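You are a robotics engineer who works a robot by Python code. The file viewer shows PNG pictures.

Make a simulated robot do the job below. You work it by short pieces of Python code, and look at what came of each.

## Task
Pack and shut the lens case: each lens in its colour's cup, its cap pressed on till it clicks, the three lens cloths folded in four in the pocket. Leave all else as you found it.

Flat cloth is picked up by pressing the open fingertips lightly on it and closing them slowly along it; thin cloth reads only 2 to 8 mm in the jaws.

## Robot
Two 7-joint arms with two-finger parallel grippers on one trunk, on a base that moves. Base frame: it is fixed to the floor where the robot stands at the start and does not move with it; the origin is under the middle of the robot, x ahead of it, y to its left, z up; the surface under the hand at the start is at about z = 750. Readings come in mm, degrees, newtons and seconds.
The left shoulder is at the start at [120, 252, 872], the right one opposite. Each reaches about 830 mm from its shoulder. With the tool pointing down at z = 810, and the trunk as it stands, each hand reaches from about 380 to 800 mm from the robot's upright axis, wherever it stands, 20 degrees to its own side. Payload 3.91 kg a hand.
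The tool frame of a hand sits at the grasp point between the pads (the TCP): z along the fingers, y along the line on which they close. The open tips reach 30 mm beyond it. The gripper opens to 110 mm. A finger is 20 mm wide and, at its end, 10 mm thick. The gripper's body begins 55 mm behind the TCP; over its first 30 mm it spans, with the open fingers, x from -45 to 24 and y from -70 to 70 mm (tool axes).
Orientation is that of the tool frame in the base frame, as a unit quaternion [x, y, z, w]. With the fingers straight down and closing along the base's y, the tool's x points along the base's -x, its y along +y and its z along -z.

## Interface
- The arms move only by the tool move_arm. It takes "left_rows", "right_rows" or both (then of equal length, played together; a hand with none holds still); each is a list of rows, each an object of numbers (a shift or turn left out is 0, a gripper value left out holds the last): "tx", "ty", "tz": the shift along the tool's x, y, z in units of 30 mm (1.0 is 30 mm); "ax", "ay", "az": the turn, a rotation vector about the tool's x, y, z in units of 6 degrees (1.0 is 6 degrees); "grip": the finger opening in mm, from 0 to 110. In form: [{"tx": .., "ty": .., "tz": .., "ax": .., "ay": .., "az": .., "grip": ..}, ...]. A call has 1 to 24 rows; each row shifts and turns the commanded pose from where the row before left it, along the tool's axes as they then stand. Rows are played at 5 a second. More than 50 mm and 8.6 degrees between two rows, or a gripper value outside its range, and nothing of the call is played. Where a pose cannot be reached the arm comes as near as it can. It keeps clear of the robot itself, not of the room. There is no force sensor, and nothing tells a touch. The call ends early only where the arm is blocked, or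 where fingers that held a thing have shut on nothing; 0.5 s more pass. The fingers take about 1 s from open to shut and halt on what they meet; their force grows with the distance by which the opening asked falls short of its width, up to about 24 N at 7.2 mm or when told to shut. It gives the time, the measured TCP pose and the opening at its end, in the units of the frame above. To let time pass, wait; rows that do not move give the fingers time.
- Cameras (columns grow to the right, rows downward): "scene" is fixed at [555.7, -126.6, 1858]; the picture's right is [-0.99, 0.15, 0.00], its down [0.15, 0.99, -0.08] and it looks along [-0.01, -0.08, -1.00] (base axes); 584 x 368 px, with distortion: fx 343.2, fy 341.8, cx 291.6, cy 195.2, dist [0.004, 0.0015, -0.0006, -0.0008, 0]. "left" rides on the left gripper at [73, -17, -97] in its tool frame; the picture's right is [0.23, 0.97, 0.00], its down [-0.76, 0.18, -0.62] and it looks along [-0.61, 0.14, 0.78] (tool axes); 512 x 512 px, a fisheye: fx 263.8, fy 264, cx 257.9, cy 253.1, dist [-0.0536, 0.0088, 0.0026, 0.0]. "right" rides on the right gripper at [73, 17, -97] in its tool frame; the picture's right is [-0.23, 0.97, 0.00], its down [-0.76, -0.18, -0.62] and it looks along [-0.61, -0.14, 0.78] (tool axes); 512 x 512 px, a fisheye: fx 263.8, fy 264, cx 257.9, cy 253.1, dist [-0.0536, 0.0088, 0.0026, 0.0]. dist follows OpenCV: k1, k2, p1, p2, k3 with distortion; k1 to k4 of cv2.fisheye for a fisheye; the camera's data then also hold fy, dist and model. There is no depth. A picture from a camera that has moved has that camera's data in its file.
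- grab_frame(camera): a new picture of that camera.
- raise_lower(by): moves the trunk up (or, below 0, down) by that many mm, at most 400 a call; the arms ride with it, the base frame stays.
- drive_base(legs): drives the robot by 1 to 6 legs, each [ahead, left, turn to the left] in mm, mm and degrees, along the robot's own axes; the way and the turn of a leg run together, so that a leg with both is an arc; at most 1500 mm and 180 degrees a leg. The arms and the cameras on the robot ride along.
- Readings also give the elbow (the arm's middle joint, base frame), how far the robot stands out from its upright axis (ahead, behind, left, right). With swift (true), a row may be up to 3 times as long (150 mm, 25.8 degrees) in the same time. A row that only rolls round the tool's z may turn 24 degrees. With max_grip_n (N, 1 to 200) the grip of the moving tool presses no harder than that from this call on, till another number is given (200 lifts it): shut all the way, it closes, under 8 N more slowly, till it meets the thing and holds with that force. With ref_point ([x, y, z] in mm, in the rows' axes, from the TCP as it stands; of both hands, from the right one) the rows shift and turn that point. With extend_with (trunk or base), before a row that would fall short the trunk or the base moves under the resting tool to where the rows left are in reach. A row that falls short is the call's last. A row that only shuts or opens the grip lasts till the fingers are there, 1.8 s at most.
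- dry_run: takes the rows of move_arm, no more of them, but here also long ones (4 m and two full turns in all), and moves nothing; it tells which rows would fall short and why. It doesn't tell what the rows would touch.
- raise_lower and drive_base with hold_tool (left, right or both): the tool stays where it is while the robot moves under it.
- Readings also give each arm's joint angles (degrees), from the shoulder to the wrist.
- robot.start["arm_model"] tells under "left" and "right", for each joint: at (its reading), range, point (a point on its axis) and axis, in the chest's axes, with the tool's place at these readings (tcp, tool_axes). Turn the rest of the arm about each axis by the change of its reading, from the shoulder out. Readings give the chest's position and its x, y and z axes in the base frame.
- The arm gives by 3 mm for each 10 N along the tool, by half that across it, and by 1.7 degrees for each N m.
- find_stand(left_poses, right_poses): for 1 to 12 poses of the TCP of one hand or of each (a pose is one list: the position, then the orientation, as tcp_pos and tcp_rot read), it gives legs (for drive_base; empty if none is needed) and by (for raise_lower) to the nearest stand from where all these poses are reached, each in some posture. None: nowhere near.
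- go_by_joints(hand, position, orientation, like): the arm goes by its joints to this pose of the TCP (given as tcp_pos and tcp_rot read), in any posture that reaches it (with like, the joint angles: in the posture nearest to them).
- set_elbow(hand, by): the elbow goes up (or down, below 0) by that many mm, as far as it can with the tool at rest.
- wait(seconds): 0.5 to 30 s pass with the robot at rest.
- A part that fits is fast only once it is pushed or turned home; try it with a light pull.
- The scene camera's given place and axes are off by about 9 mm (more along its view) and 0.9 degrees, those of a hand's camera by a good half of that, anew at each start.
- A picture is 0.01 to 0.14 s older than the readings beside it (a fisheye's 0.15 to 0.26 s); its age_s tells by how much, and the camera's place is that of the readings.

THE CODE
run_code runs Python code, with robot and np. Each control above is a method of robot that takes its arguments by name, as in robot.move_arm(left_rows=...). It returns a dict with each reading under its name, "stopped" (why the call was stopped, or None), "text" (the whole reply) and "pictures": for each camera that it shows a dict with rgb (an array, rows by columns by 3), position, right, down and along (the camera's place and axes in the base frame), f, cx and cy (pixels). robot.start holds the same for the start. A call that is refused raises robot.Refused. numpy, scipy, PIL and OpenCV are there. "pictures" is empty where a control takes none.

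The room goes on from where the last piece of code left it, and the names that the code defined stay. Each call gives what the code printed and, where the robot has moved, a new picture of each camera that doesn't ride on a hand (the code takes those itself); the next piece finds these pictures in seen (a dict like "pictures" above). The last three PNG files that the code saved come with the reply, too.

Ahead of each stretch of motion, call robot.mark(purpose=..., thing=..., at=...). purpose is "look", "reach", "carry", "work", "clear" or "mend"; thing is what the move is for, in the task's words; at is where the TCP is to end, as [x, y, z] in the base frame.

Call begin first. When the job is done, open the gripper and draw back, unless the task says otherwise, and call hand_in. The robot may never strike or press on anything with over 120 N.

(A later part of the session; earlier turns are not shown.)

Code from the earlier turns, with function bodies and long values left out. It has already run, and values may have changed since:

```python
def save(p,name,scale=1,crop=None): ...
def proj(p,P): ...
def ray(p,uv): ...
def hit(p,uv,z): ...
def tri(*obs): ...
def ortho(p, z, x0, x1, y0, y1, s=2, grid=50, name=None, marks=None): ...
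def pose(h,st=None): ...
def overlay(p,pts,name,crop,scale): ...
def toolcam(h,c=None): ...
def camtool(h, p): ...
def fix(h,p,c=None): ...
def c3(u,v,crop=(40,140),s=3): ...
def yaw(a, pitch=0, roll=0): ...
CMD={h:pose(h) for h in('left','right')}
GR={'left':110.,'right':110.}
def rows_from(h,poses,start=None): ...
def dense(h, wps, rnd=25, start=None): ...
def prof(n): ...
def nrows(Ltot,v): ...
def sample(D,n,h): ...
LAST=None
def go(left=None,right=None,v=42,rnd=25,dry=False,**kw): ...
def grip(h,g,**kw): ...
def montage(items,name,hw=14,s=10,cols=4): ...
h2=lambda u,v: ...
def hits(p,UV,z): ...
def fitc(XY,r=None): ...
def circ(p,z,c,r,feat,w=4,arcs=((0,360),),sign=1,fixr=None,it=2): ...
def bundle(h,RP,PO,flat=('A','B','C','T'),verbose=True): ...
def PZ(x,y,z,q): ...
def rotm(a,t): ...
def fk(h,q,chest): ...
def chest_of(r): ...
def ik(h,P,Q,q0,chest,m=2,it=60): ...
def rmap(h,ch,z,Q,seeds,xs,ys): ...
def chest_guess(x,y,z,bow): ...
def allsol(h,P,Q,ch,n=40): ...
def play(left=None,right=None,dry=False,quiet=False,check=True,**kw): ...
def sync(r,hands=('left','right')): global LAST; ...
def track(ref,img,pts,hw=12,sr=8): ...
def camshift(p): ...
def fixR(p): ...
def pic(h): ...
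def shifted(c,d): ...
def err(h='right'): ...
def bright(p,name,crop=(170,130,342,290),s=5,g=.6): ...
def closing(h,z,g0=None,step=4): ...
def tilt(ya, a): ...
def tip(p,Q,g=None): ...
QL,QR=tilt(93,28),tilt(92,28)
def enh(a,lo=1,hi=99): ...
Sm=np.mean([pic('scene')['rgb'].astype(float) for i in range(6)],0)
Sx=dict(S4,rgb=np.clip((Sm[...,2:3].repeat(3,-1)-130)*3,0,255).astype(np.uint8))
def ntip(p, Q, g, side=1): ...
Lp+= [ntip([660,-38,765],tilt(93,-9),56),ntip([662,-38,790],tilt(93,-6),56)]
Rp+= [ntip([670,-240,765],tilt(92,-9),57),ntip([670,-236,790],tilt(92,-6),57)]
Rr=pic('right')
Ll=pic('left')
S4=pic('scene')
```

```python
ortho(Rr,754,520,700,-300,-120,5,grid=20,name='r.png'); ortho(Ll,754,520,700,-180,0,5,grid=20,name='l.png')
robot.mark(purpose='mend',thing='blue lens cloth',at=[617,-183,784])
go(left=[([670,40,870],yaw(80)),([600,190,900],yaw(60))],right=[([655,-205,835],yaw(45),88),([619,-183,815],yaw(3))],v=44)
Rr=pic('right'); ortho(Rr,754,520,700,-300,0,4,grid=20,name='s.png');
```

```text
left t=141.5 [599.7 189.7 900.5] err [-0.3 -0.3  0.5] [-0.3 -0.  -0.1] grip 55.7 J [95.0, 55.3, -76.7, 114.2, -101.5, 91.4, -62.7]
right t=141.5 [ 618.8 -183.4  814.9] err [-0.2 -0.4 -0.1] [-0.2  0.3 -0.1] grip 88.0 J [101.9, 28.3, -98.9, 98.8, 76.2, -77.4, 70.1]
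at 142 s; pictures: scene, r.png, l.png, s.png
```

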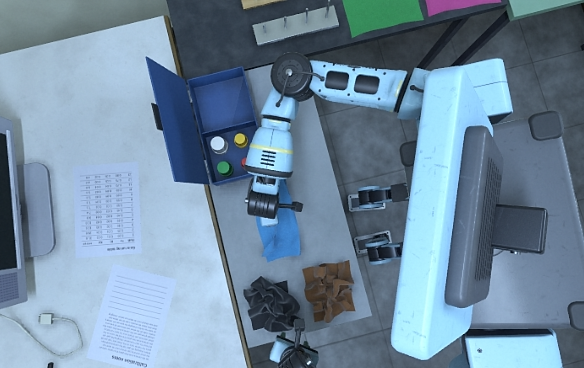

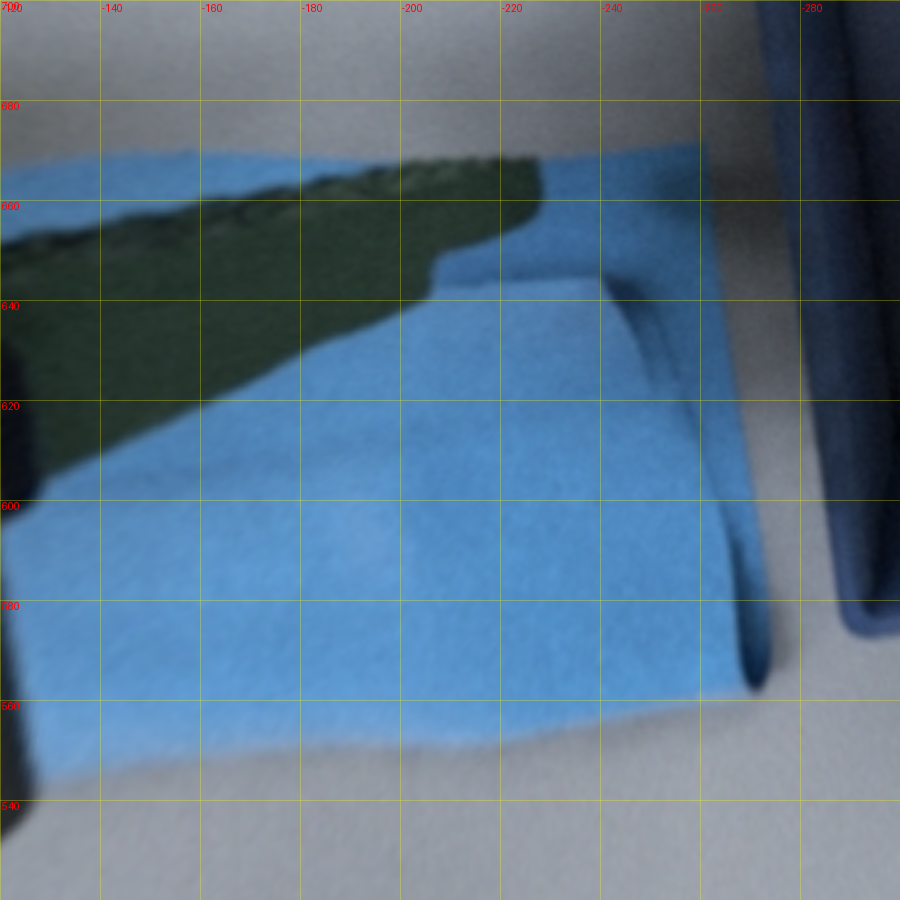

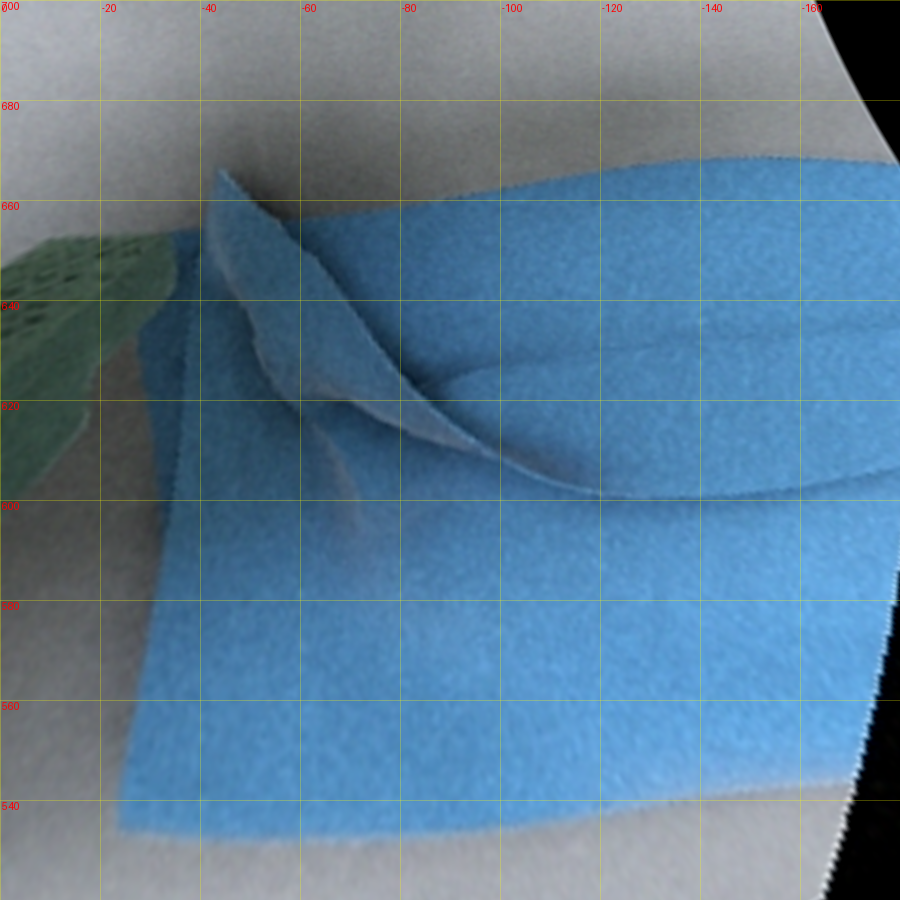

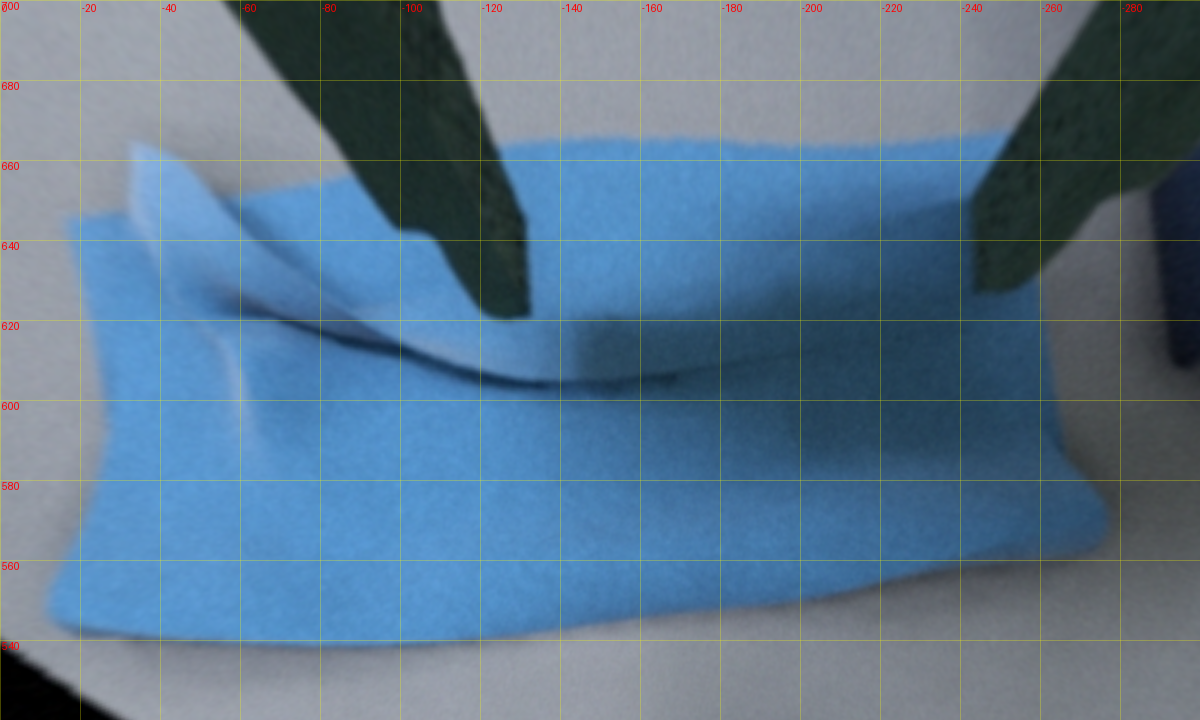

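```python
q6=yaw(6)
play(right=[([620.5,-183,z],q6,None) for z in (806,796,789,784,781.5)])
Rr=pic('right'); bright(Rr,'r.png',(60,90,452,320),3,.8)
```

```text
right t=143.0 [ 620.1 -182.7  781.6] err [-0.4  0.3  0.1] [0.1 0.2 0.1] grip 88.0 J [98.7, 27.2, -100.1, 95.4, 73.5, -74.3, 65.7]
at 143 s; pictures: scene, r.png
```

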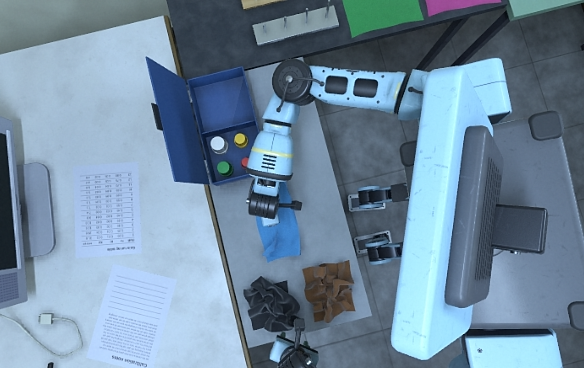

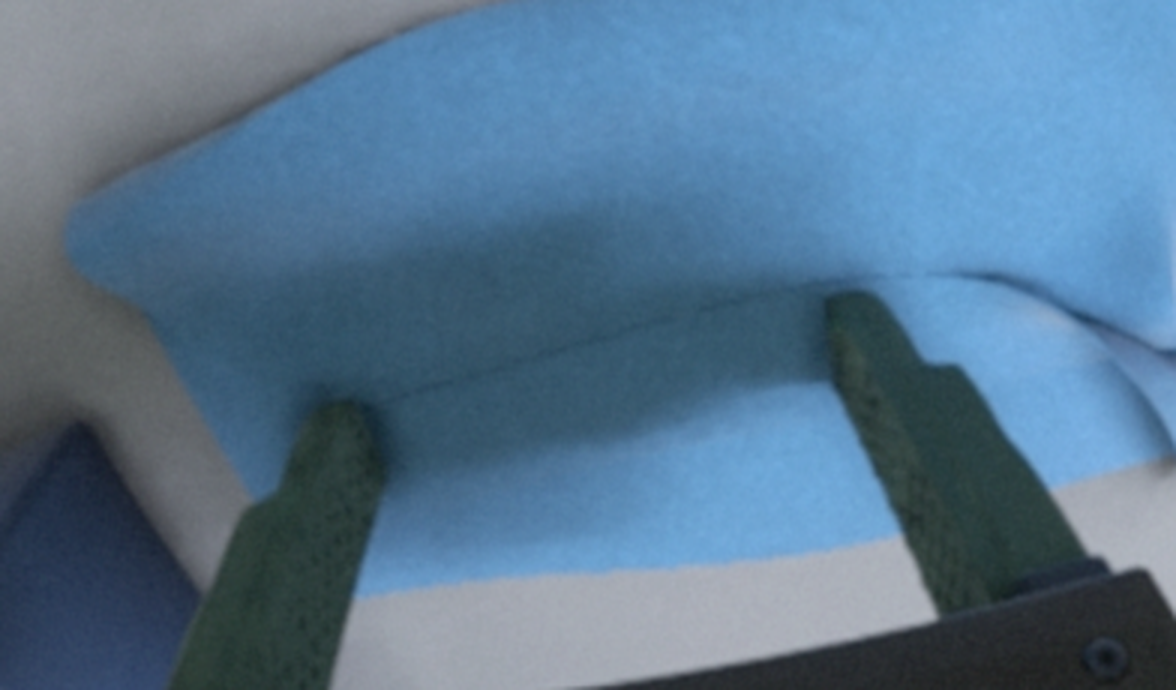

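```python
play(right=[([620.5+d,-183+.1*d,z],q6,None) for d,z in ((3,780.8),(9,780.5),(16,780.5),(23,780.5))])
Rr=pic('right'); ortho(Rr,751,520,720,-300,0,4,grid=20,name='s.png');
```

```text
right t=144.5 [ 643.2 -180.9  781.8] err [-0.3 -0.2  1.3] [0.1 0.2 0.1] grip 88.0 J [98.6, 25.2, -99.0, 89.7, 75.0, -74.4, 61.7]
at 145 s; pictures: scene, s.png
```

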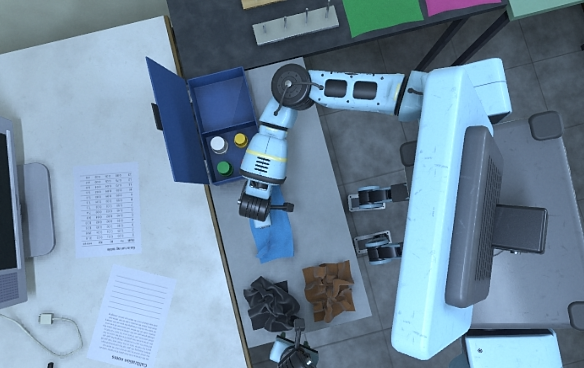

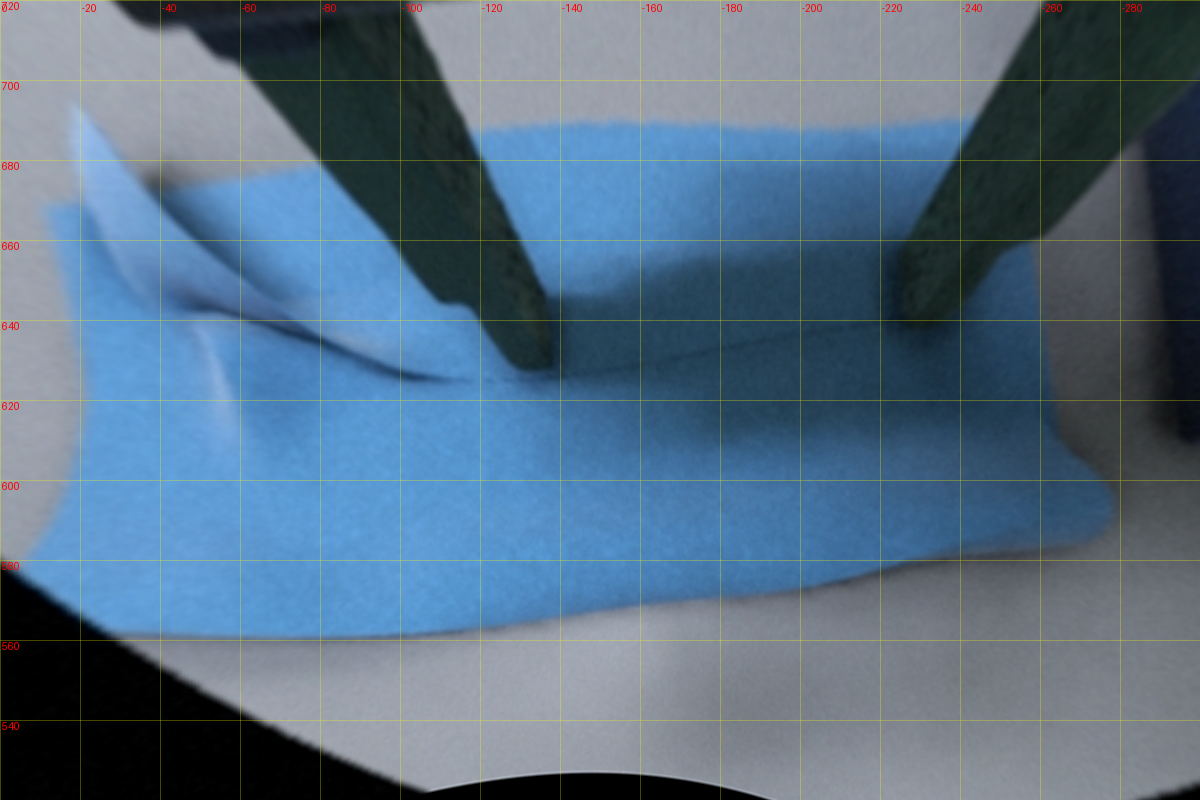

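```python
robot.mark(purpose='mend',thing='blue lens cloth',at=[598,-240,779])
go(right=[([643,-181,815],),([615,-225,825],yaw(60),44),([599,-240,815],yaw(97))],left=[([590,20,850],yaw(85),44),([579,-50,815],yaw(92))],v=44,rnd=15)
Rr=pic('right'); Ll=pic('left'); ortho(Rr,752,520,720,-300,-120,4,grid=20,name='r.png'); ortho(Ll,752,520,720,-180,20,4,grid=20,name='l.png');
```

```text
left t=147.9 [578.8 -50.4 814.9] err [-0.2 -0.4 -0.1] [ 0.2  0.1 -0.2] grip 43.8 J [87.0, 17.2, -82.6, 99.2, -116.6, 92.9, -8.6]
right t=147.9 [ 599.  -240.   815.2] err [0.  0.  0.2] [-0.2 -0.  -0.1] grip 44.2 J [106.8, 37.6, -105.9, 107.3, 76.8, -72.4, -24.3]
at 148 s; pictures: scene, r.png, l.png
```

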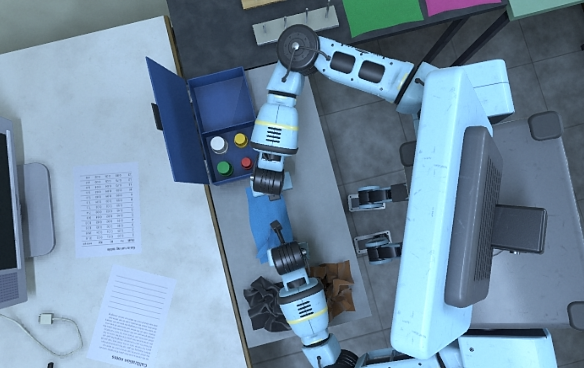

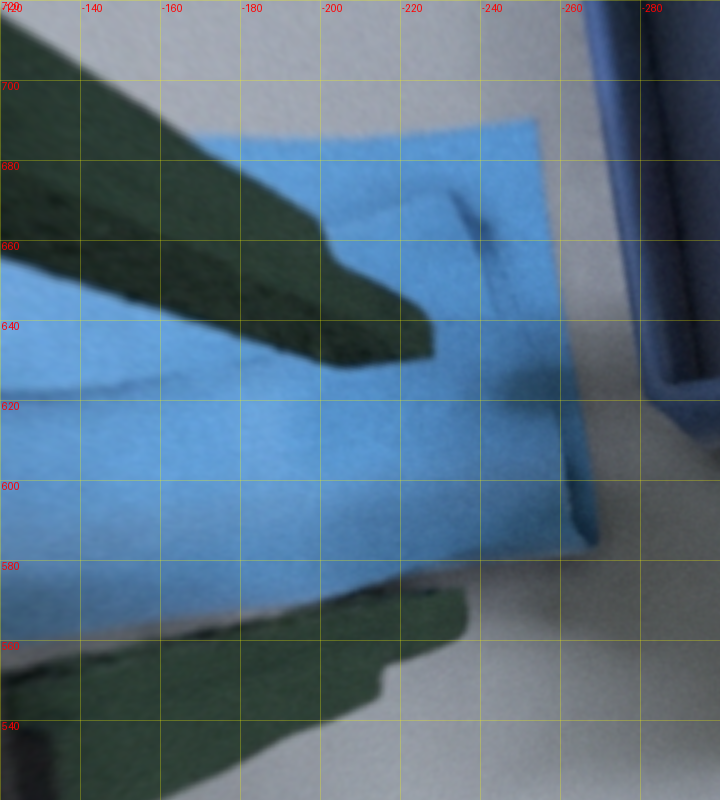

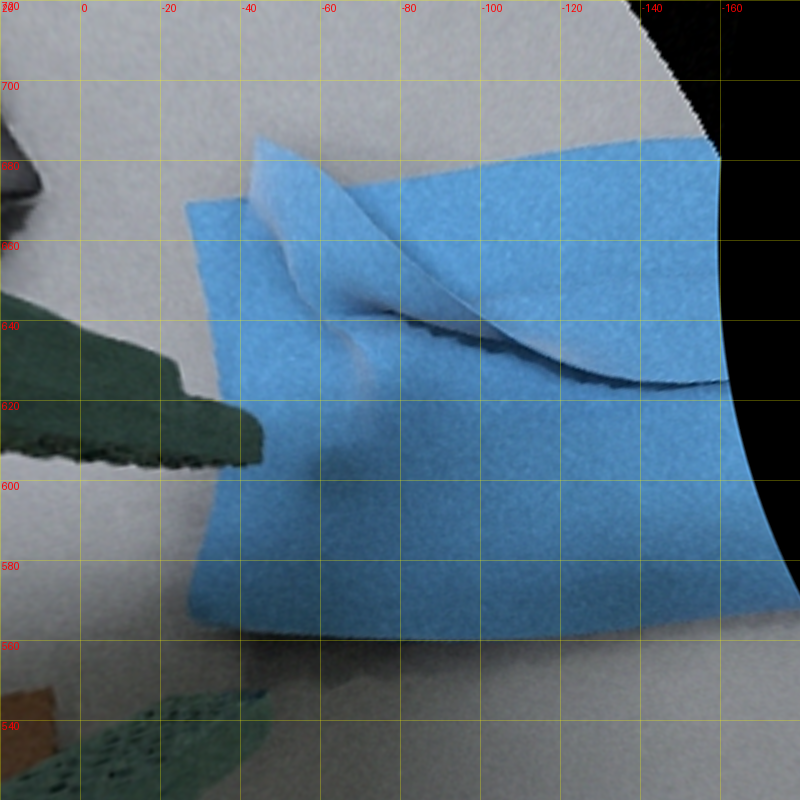

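```python
def closing(h,g0=None,step=9):
    g0=g0 or GR[h]; P,Q=CMD[h]
    gs=list(np.arange(g0-step,11.9,-step))
    return [(P,Q,float(g)) for g in gs]+[(P,Q,0)]
go(left=[([579,-56,800],),([579,-56,778.5],)],right=[([598,-240,800],),([598,-240,778.8],)],v=12,rnd=6)
play(left=closing('left'),right=closing('right'))
Rr=pic('right'); Ll=pic('left'); bright(Rr,'r.png',(100,90,412,320),3,.8); bright(Ll,'l.png',(100,90,412,320),3,.8)
```

```text
left t=149.3 [578.8 -56.2 780.2] err [-0.2 -0.2  1.7] [ 0.2  0.  -0.2] grip 43.8 J [84.5, 15.8, -84.8, 95.2, -119.6, 89.2, -9.9]
right t=149.3 [ 597.5 -240.2  780.9] err [-0.5 -0.2  2.1] [-0.2 -0.3 -0.2] grip 44.0 J [103.9, 36.2, -108.2, 104.3, 73.9, -68.8, -24.1]
left t=155.9 [578.4 -56.3 780.3] err [-0.6 -0.3  1.8] [ 0.1  0.1 -0.3] grip 8.4 J [84.5, 15.8, -84.8, 95.2, -119.4, 89.3, -10.1]
right t=155.9 [ 597.5 -240.1  781. ] err [-0.5 -0.1  2.2] [ 0.3 -0.2 -0.1] grip 2.2 J [103.8, 36.5, -108.0, 104.4, 74.0, -68.5, -24.5]
at 156 s; pictures: scene, r.png, l.png
```

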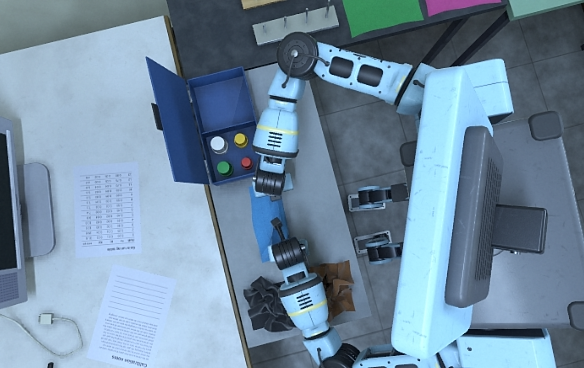

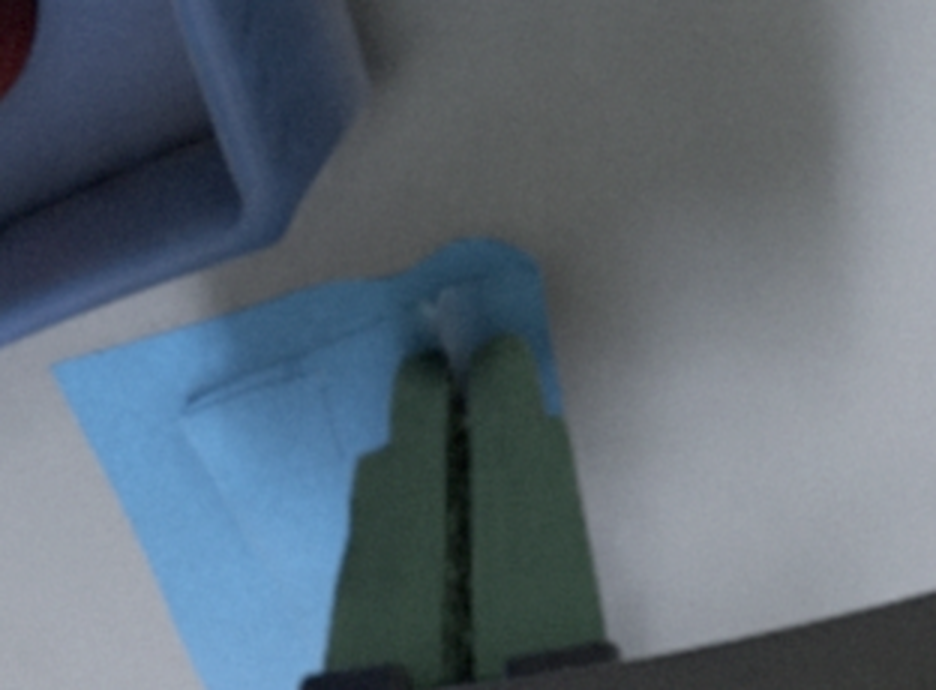

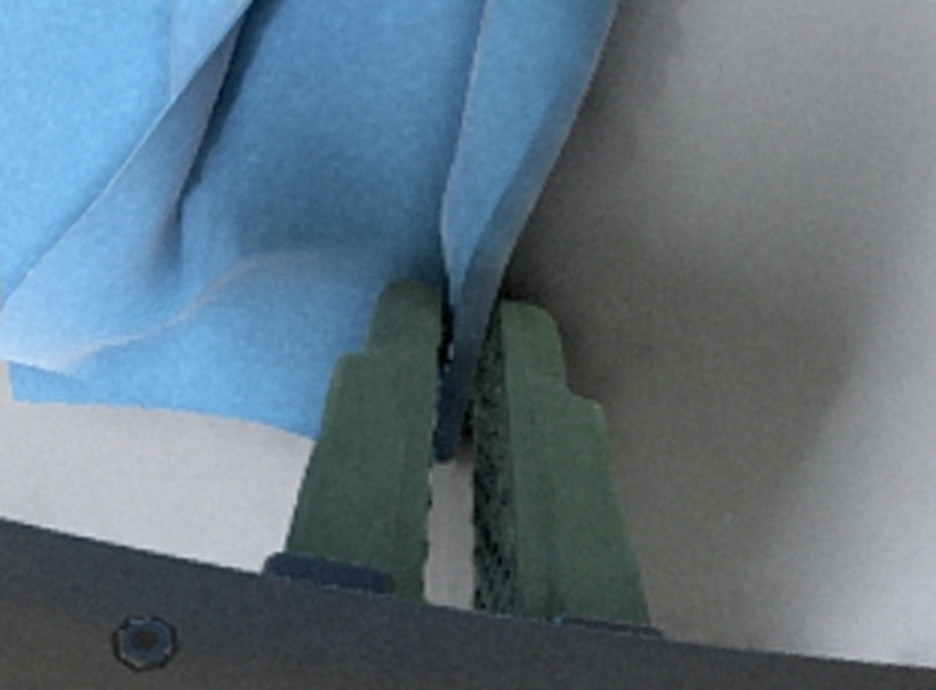

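```python
robot.mark(purpose='mend',thing='blue lens cloth',at=[640,-238,930])
go(left=[([585,-55,815],),([625,-52,880],),([630,-52,928],)],right=[([603,-240,815],),([640,-238,880],),([644,-238,928],)],v=22,rnd=20)
Rr=pic('right'); Ll=pic('left'); save(Rr,'r.png',2); save(Ll,'l.png',2)
```

```text
left t=158.4 [629.6 -52.  927.6] err [-0.4  0.  -0.4] [0.3 0.2 0.2] grip 2.4 J [98.0, 14.6, -75.0, 93.3, -106.0, 101.5, -12.8]
right t=158.4 [ 643.8 -238.4  928.4] err [-0.2 -0.4  0.4] [-0.   0.2 -0.2] grip 2.2 J [117.5, 36.7, -99.6, 102.4, 90.4, -81.8, -31.3]
at 159 s; pictures: scene, r.png, l.png
```

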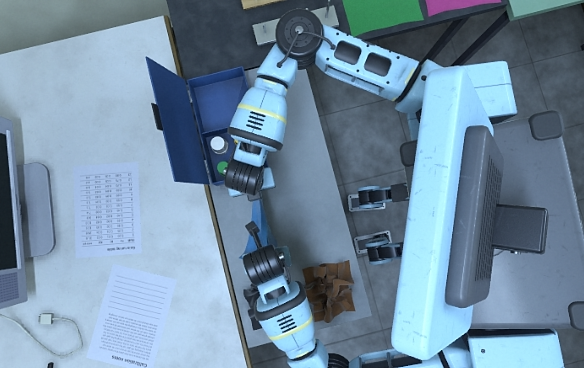

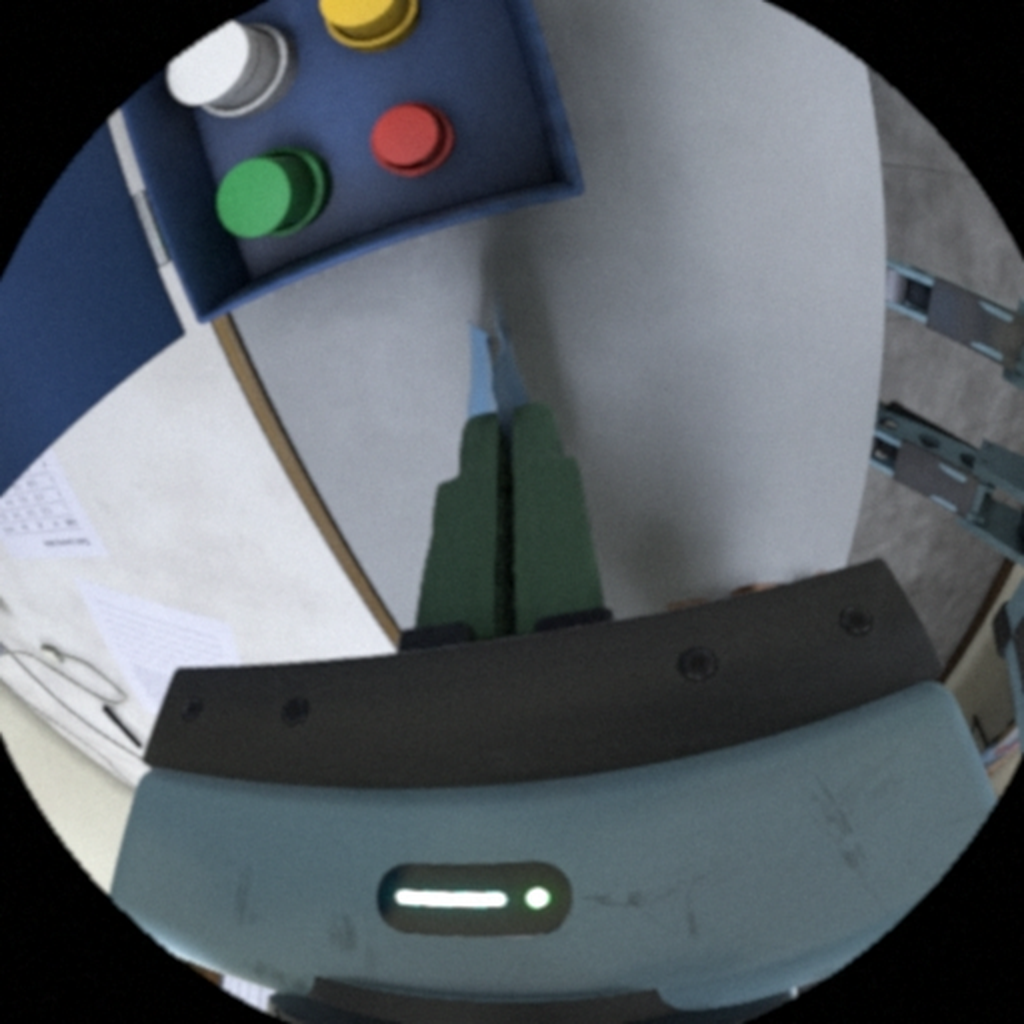

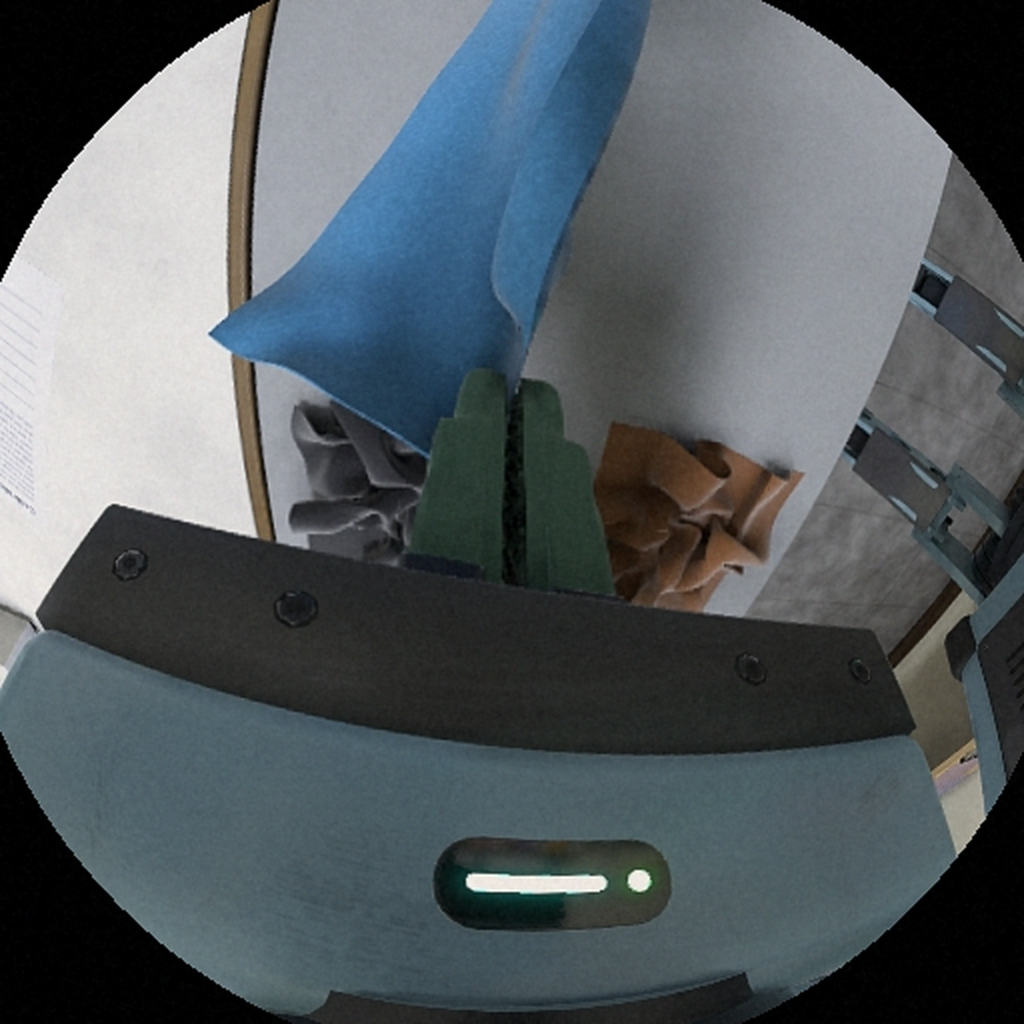

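```python
robot.mark(purpose='carry',thing='blue lens cloth',at=[490,-245,790])
WL=[tip([612,-53,872],tilt(93,-3)),tip([545,-58,808],tilt(94,-10)),tip([497,-62,768],tilt(95,-18)),tip([482,-63,761],tilt(95,-20))]
WR=[tip([627,-239,872],tilt(96,-3)),tip([561,-245,808],tilt(95,-10)),tip([514,-249,768],tilt(95,-18)),tip([499,-250,761],tilt(95,-20))]
go(left=WL,right=WR,v=20,rnd=14)
Rr=pic('right'); Ll=pic('left'); S4=pic('scene'); save(Rr,'r.png',2); save(Ll,'l.png',2); ortho(S4,750,420,700,-320,60,3,grid=20,name='s.png');
```

```text
left t=162.8 [470.8 -63.8 789.4] err [-1.   0.1  0.2] [-0.1  0.4 -0.1] grip 2.4 J [86.6, 13.6, -102.7, 121.1, -141.3, 97.5, 25.0]
right t=162.8 [ 488.5 -251.   789.6] err [-0.3 -0.1  0.4] [-0.1  0.3 -0.1] grip 2.2 J [98.0, 45.9, -115.5, 136.3, 33.0, -76.6, 8.6]
at 163 s; pictures: scene, r.png, l.png, s.png
```

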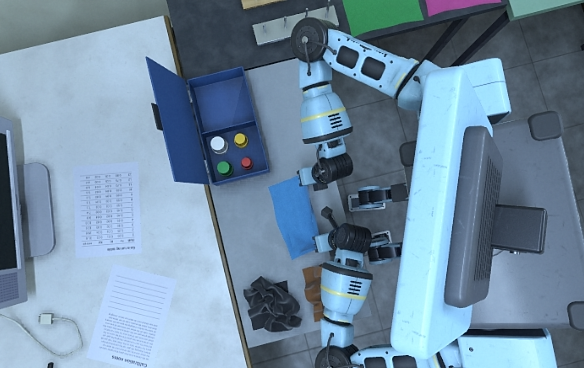

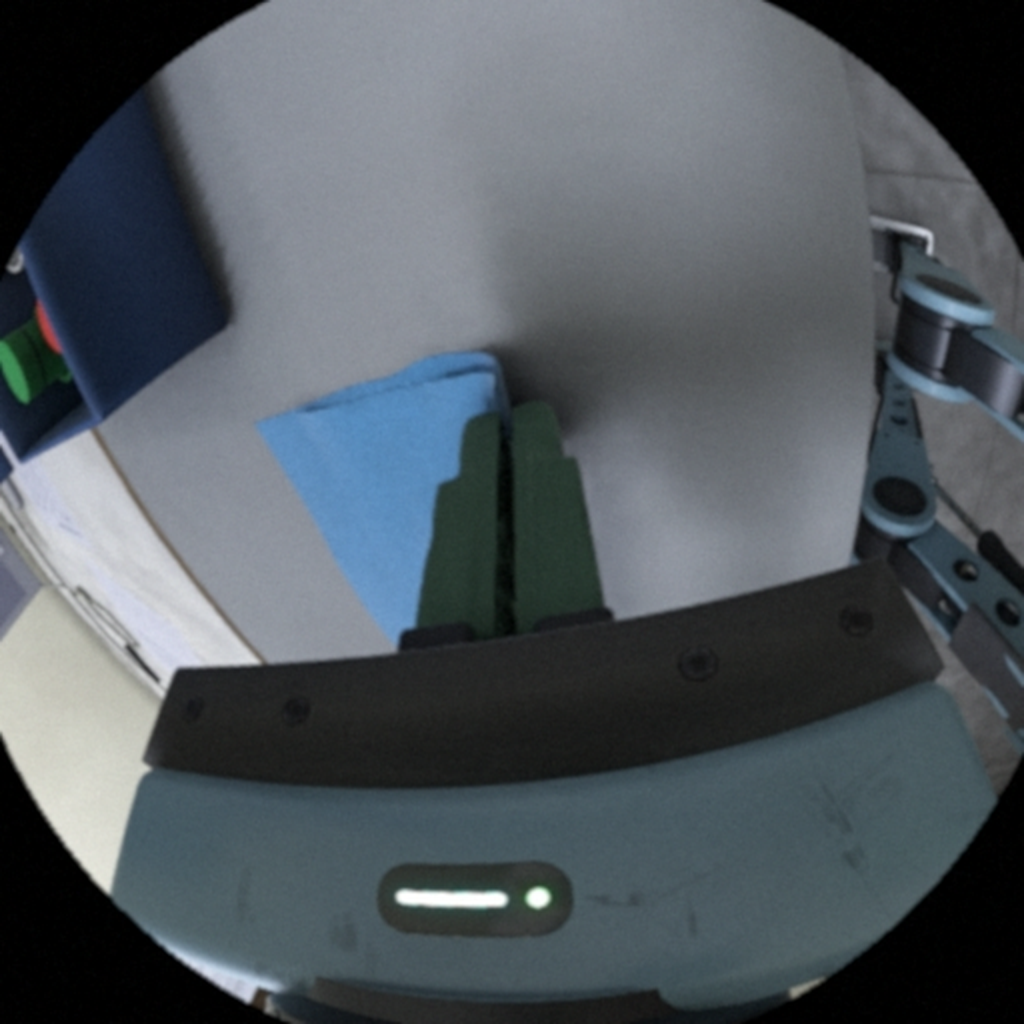

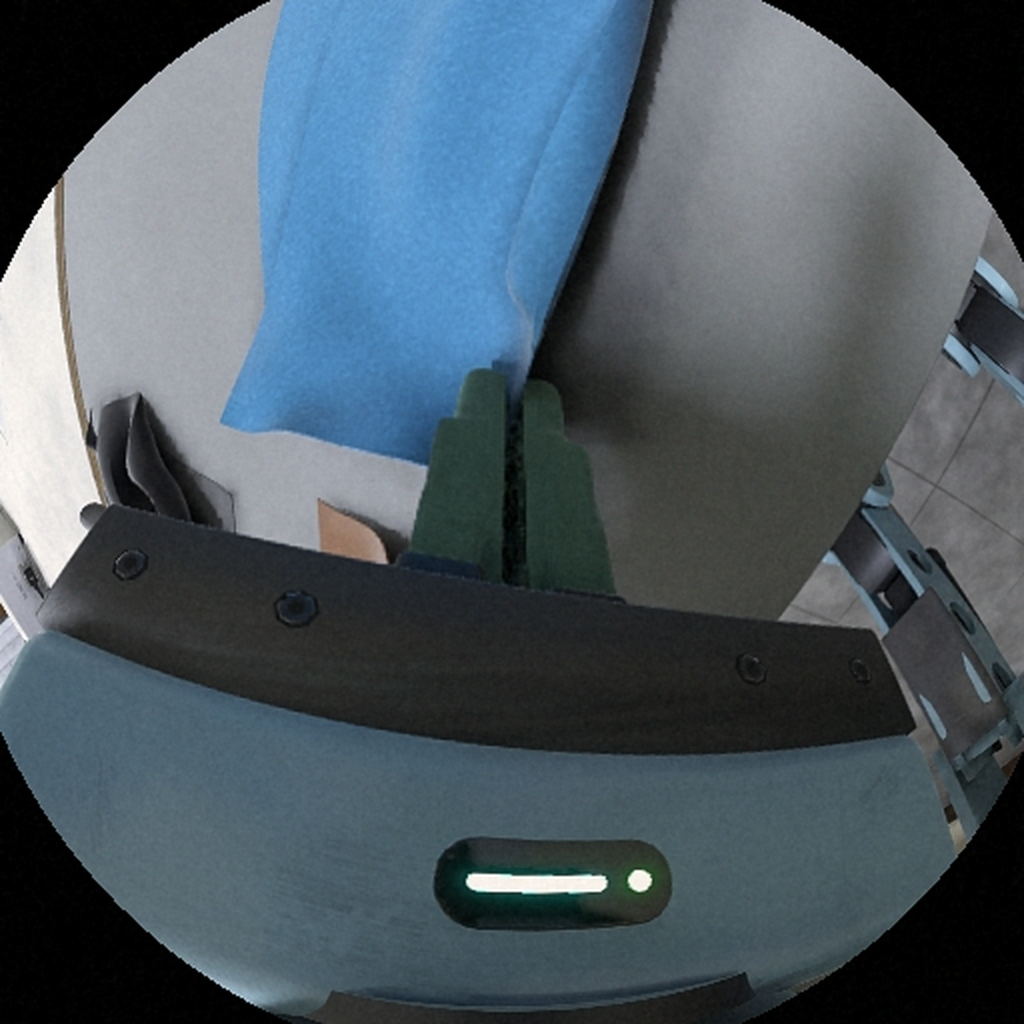

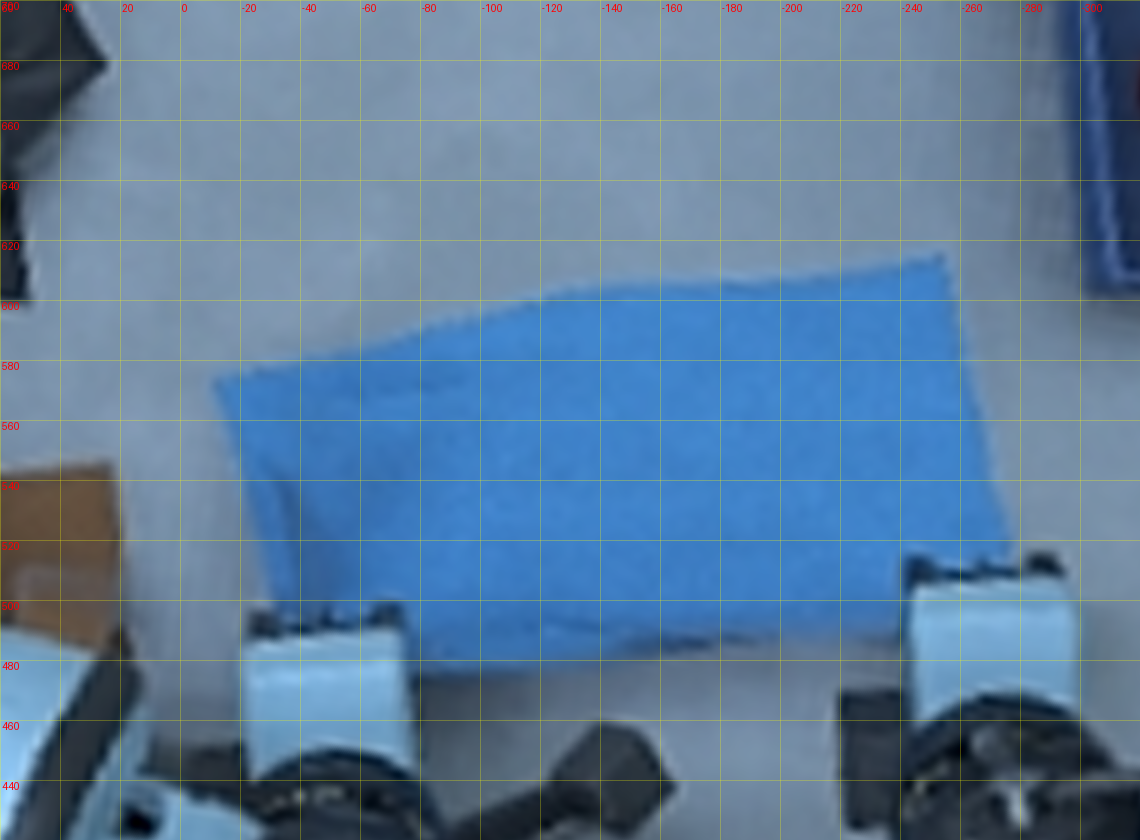

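```python
robot.mark(purpose='clear',thing='blue lens cloth',at=[480,-250,830])
QL,QR=tilt(95,-20),tilt(95,-20)
play(left=[tip([482,-63,763],QL,30),tip([478,-63,764],QL,None),tip([468,-64,765],QL,None),tip([460,-64,772],tilt(95,-16),None),tip([458,-64,790],tilt(95,-10),None)],
     right=[tip([499,-250,763],QR,30),tip([496,-250,764],QR,None),tip([487,-251,765],QR,None),tip([480,-251,772],tilt(95,-16),None),tip([478,-251,790],tilt(95,-10),None)])
robot.mark(purpose='reach',thing='blue lens cloth',at=[540,-142,779])
go(left=[([490,20,870],yaw(85)),([560,200,900],yaw(60),44)],right=[([505,-215,850],yaw(55),50),([538,-142,835],yaw(9))],v=44)
Rr=pic('right'); S4=pic('scene'); save(Rr,'r.png',2); ortho(S4,750,420,700,-320,60,3,grid=20,name='s.png'); ortho(Rr,752,420,660,-300,20,3.5,grid=20,name='l.png');
```

```text
left t=164.3 [451.8 -64.  819.7] err [-1.   0.5  0.2] [ 0.1  0.1 -0.2] grip 30.4 J [90.4, 14.2, -98.7, 123.8, -126.9, 95.9, 25.3]
right t=164.3 [ 472.1 -251.4  820.2] err [-0.7  0.1  0.7] [-0.1  0.1  0. ] grip 30.1 J [103.1, 46.7, -111.9, 138.3, 50.8, -77.4, 4.0]
left t=167.6 [559.4 200.2 900.4] err [-0.6  0.2  0.4] [-0.1 -0.1  0. ] grip 44.4 J [103.3, 61.8, -88.1, 123.0, -99.3, 85.7, -58.6]
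right t=167.6 [ 537.6 -142.4  835.9] err [-0.4 -0.4  0.9] [-0.2 -0.   0.1] grip 50.2 J [97.6, 26.1, -94.0, 113.9, 70.7, -86.0, 80.0]
at 168 s; pictures: scene, r.png, s.png, l.png
```

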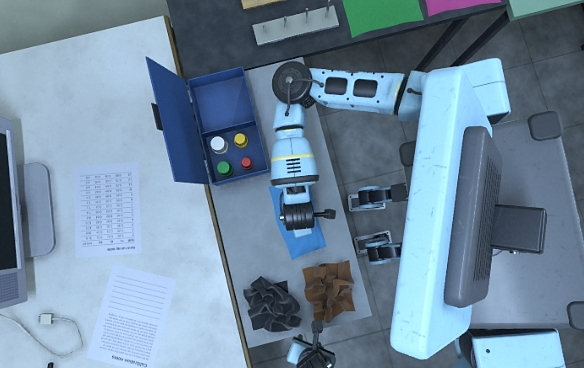

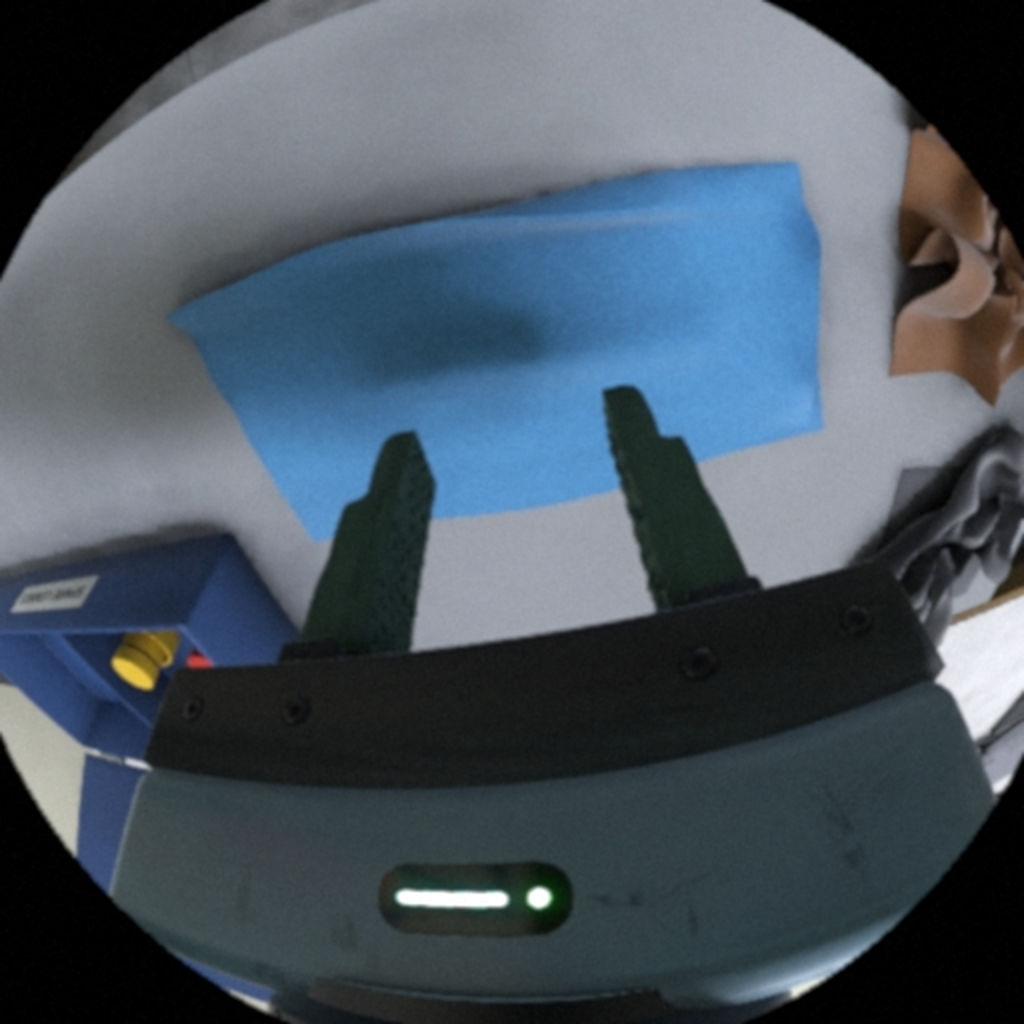

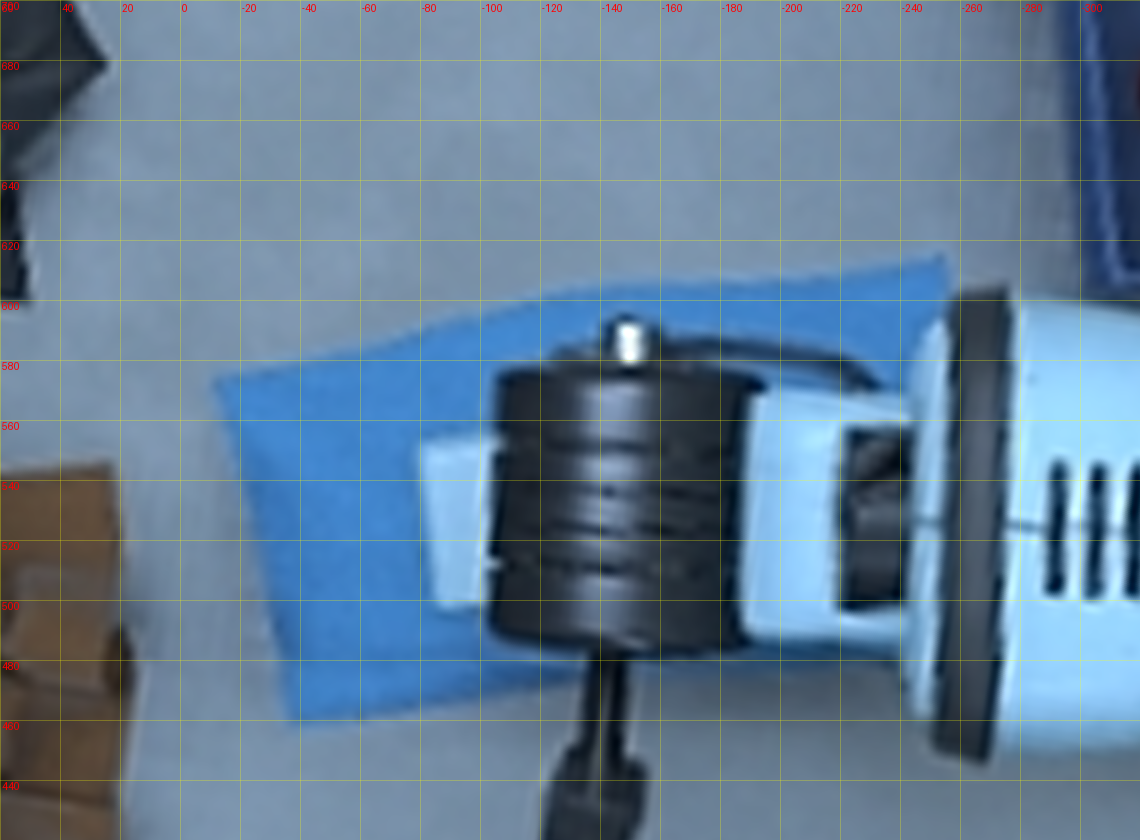

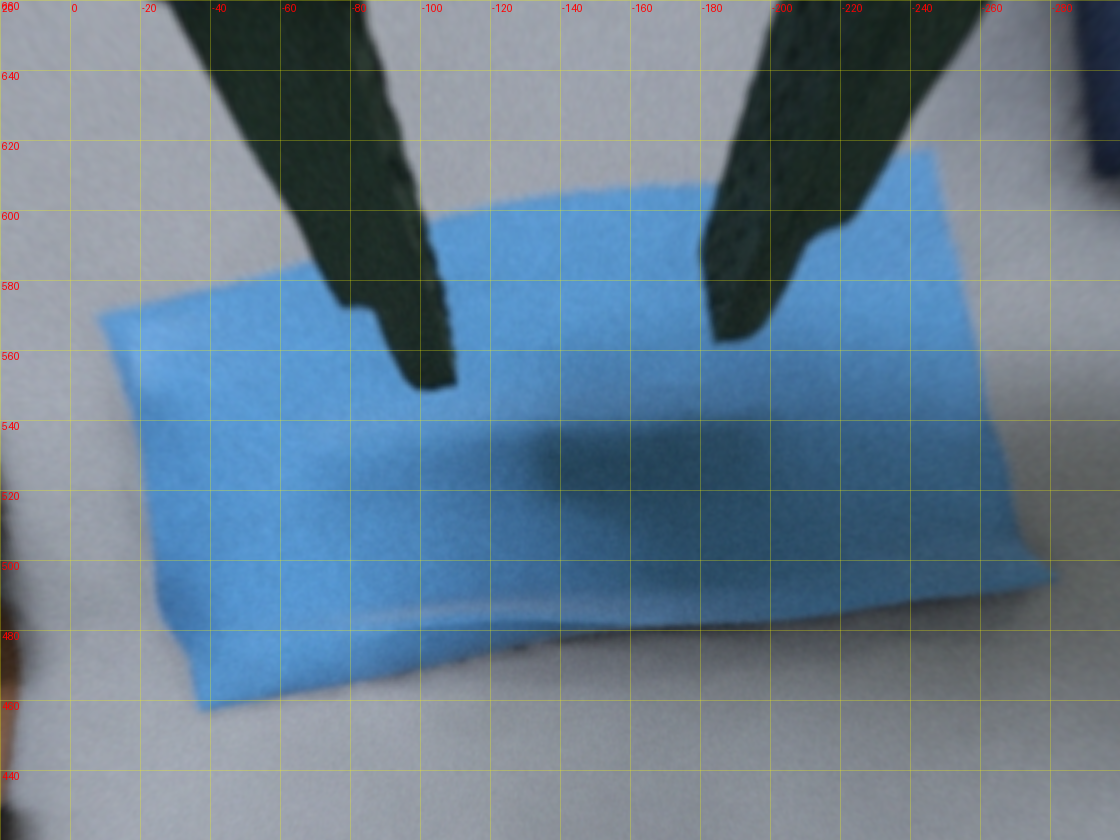

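```python
def pinch(h,xy,Q,zc,g0=None,press=2.5,step=7):
    # rows that close the fingers in steps while the press builds up
    g0=g0 or GR[h]; gs=[float(g) for g in np.arange(g0-step,11.9,-step)]+[0.]
    n=len(gs); z0=zc-press-0.45*(n-1)/2
    return [(np.array([xy[0],xy[1],z0+0.45*i]),Q,g) for i,g in enumerate(gs)]
q10=yaw(10)
go(right=[([541,-141,810],q10),([541,-141,777.5],)],v=14,rnd=6)
zc=LAST['right_tcp_pos'][2]
robot.mark(purpose='work',thing='blue lens cloth',at=[541,-141,930])
play(right=pinch('right',(541,-141),q10,zc))
Rr=pic('right'); bright(Rr,'r.png',(60,60,452,330),3,.8)
```

```text
right t=169.0 [ 540.4 -141.   781.6] err [-0.6  0.   4.1] [ 0.2 -0.1 -0. ] grip 49.9 J [92.9, 24.9, -97.7, 108.2, 65.3, -80.5, 76.6]
right t=171.9 [ 540.2 -140.7  781.7] err [-0.8  0.3  1.5] [ 0.  -0.2 -0.1] grip 2.2 J [92.8, 24.8, -97.7, 108.4, 65.0, -80.8, 77.0]
at 172 s; pictures: scene, r.png
```

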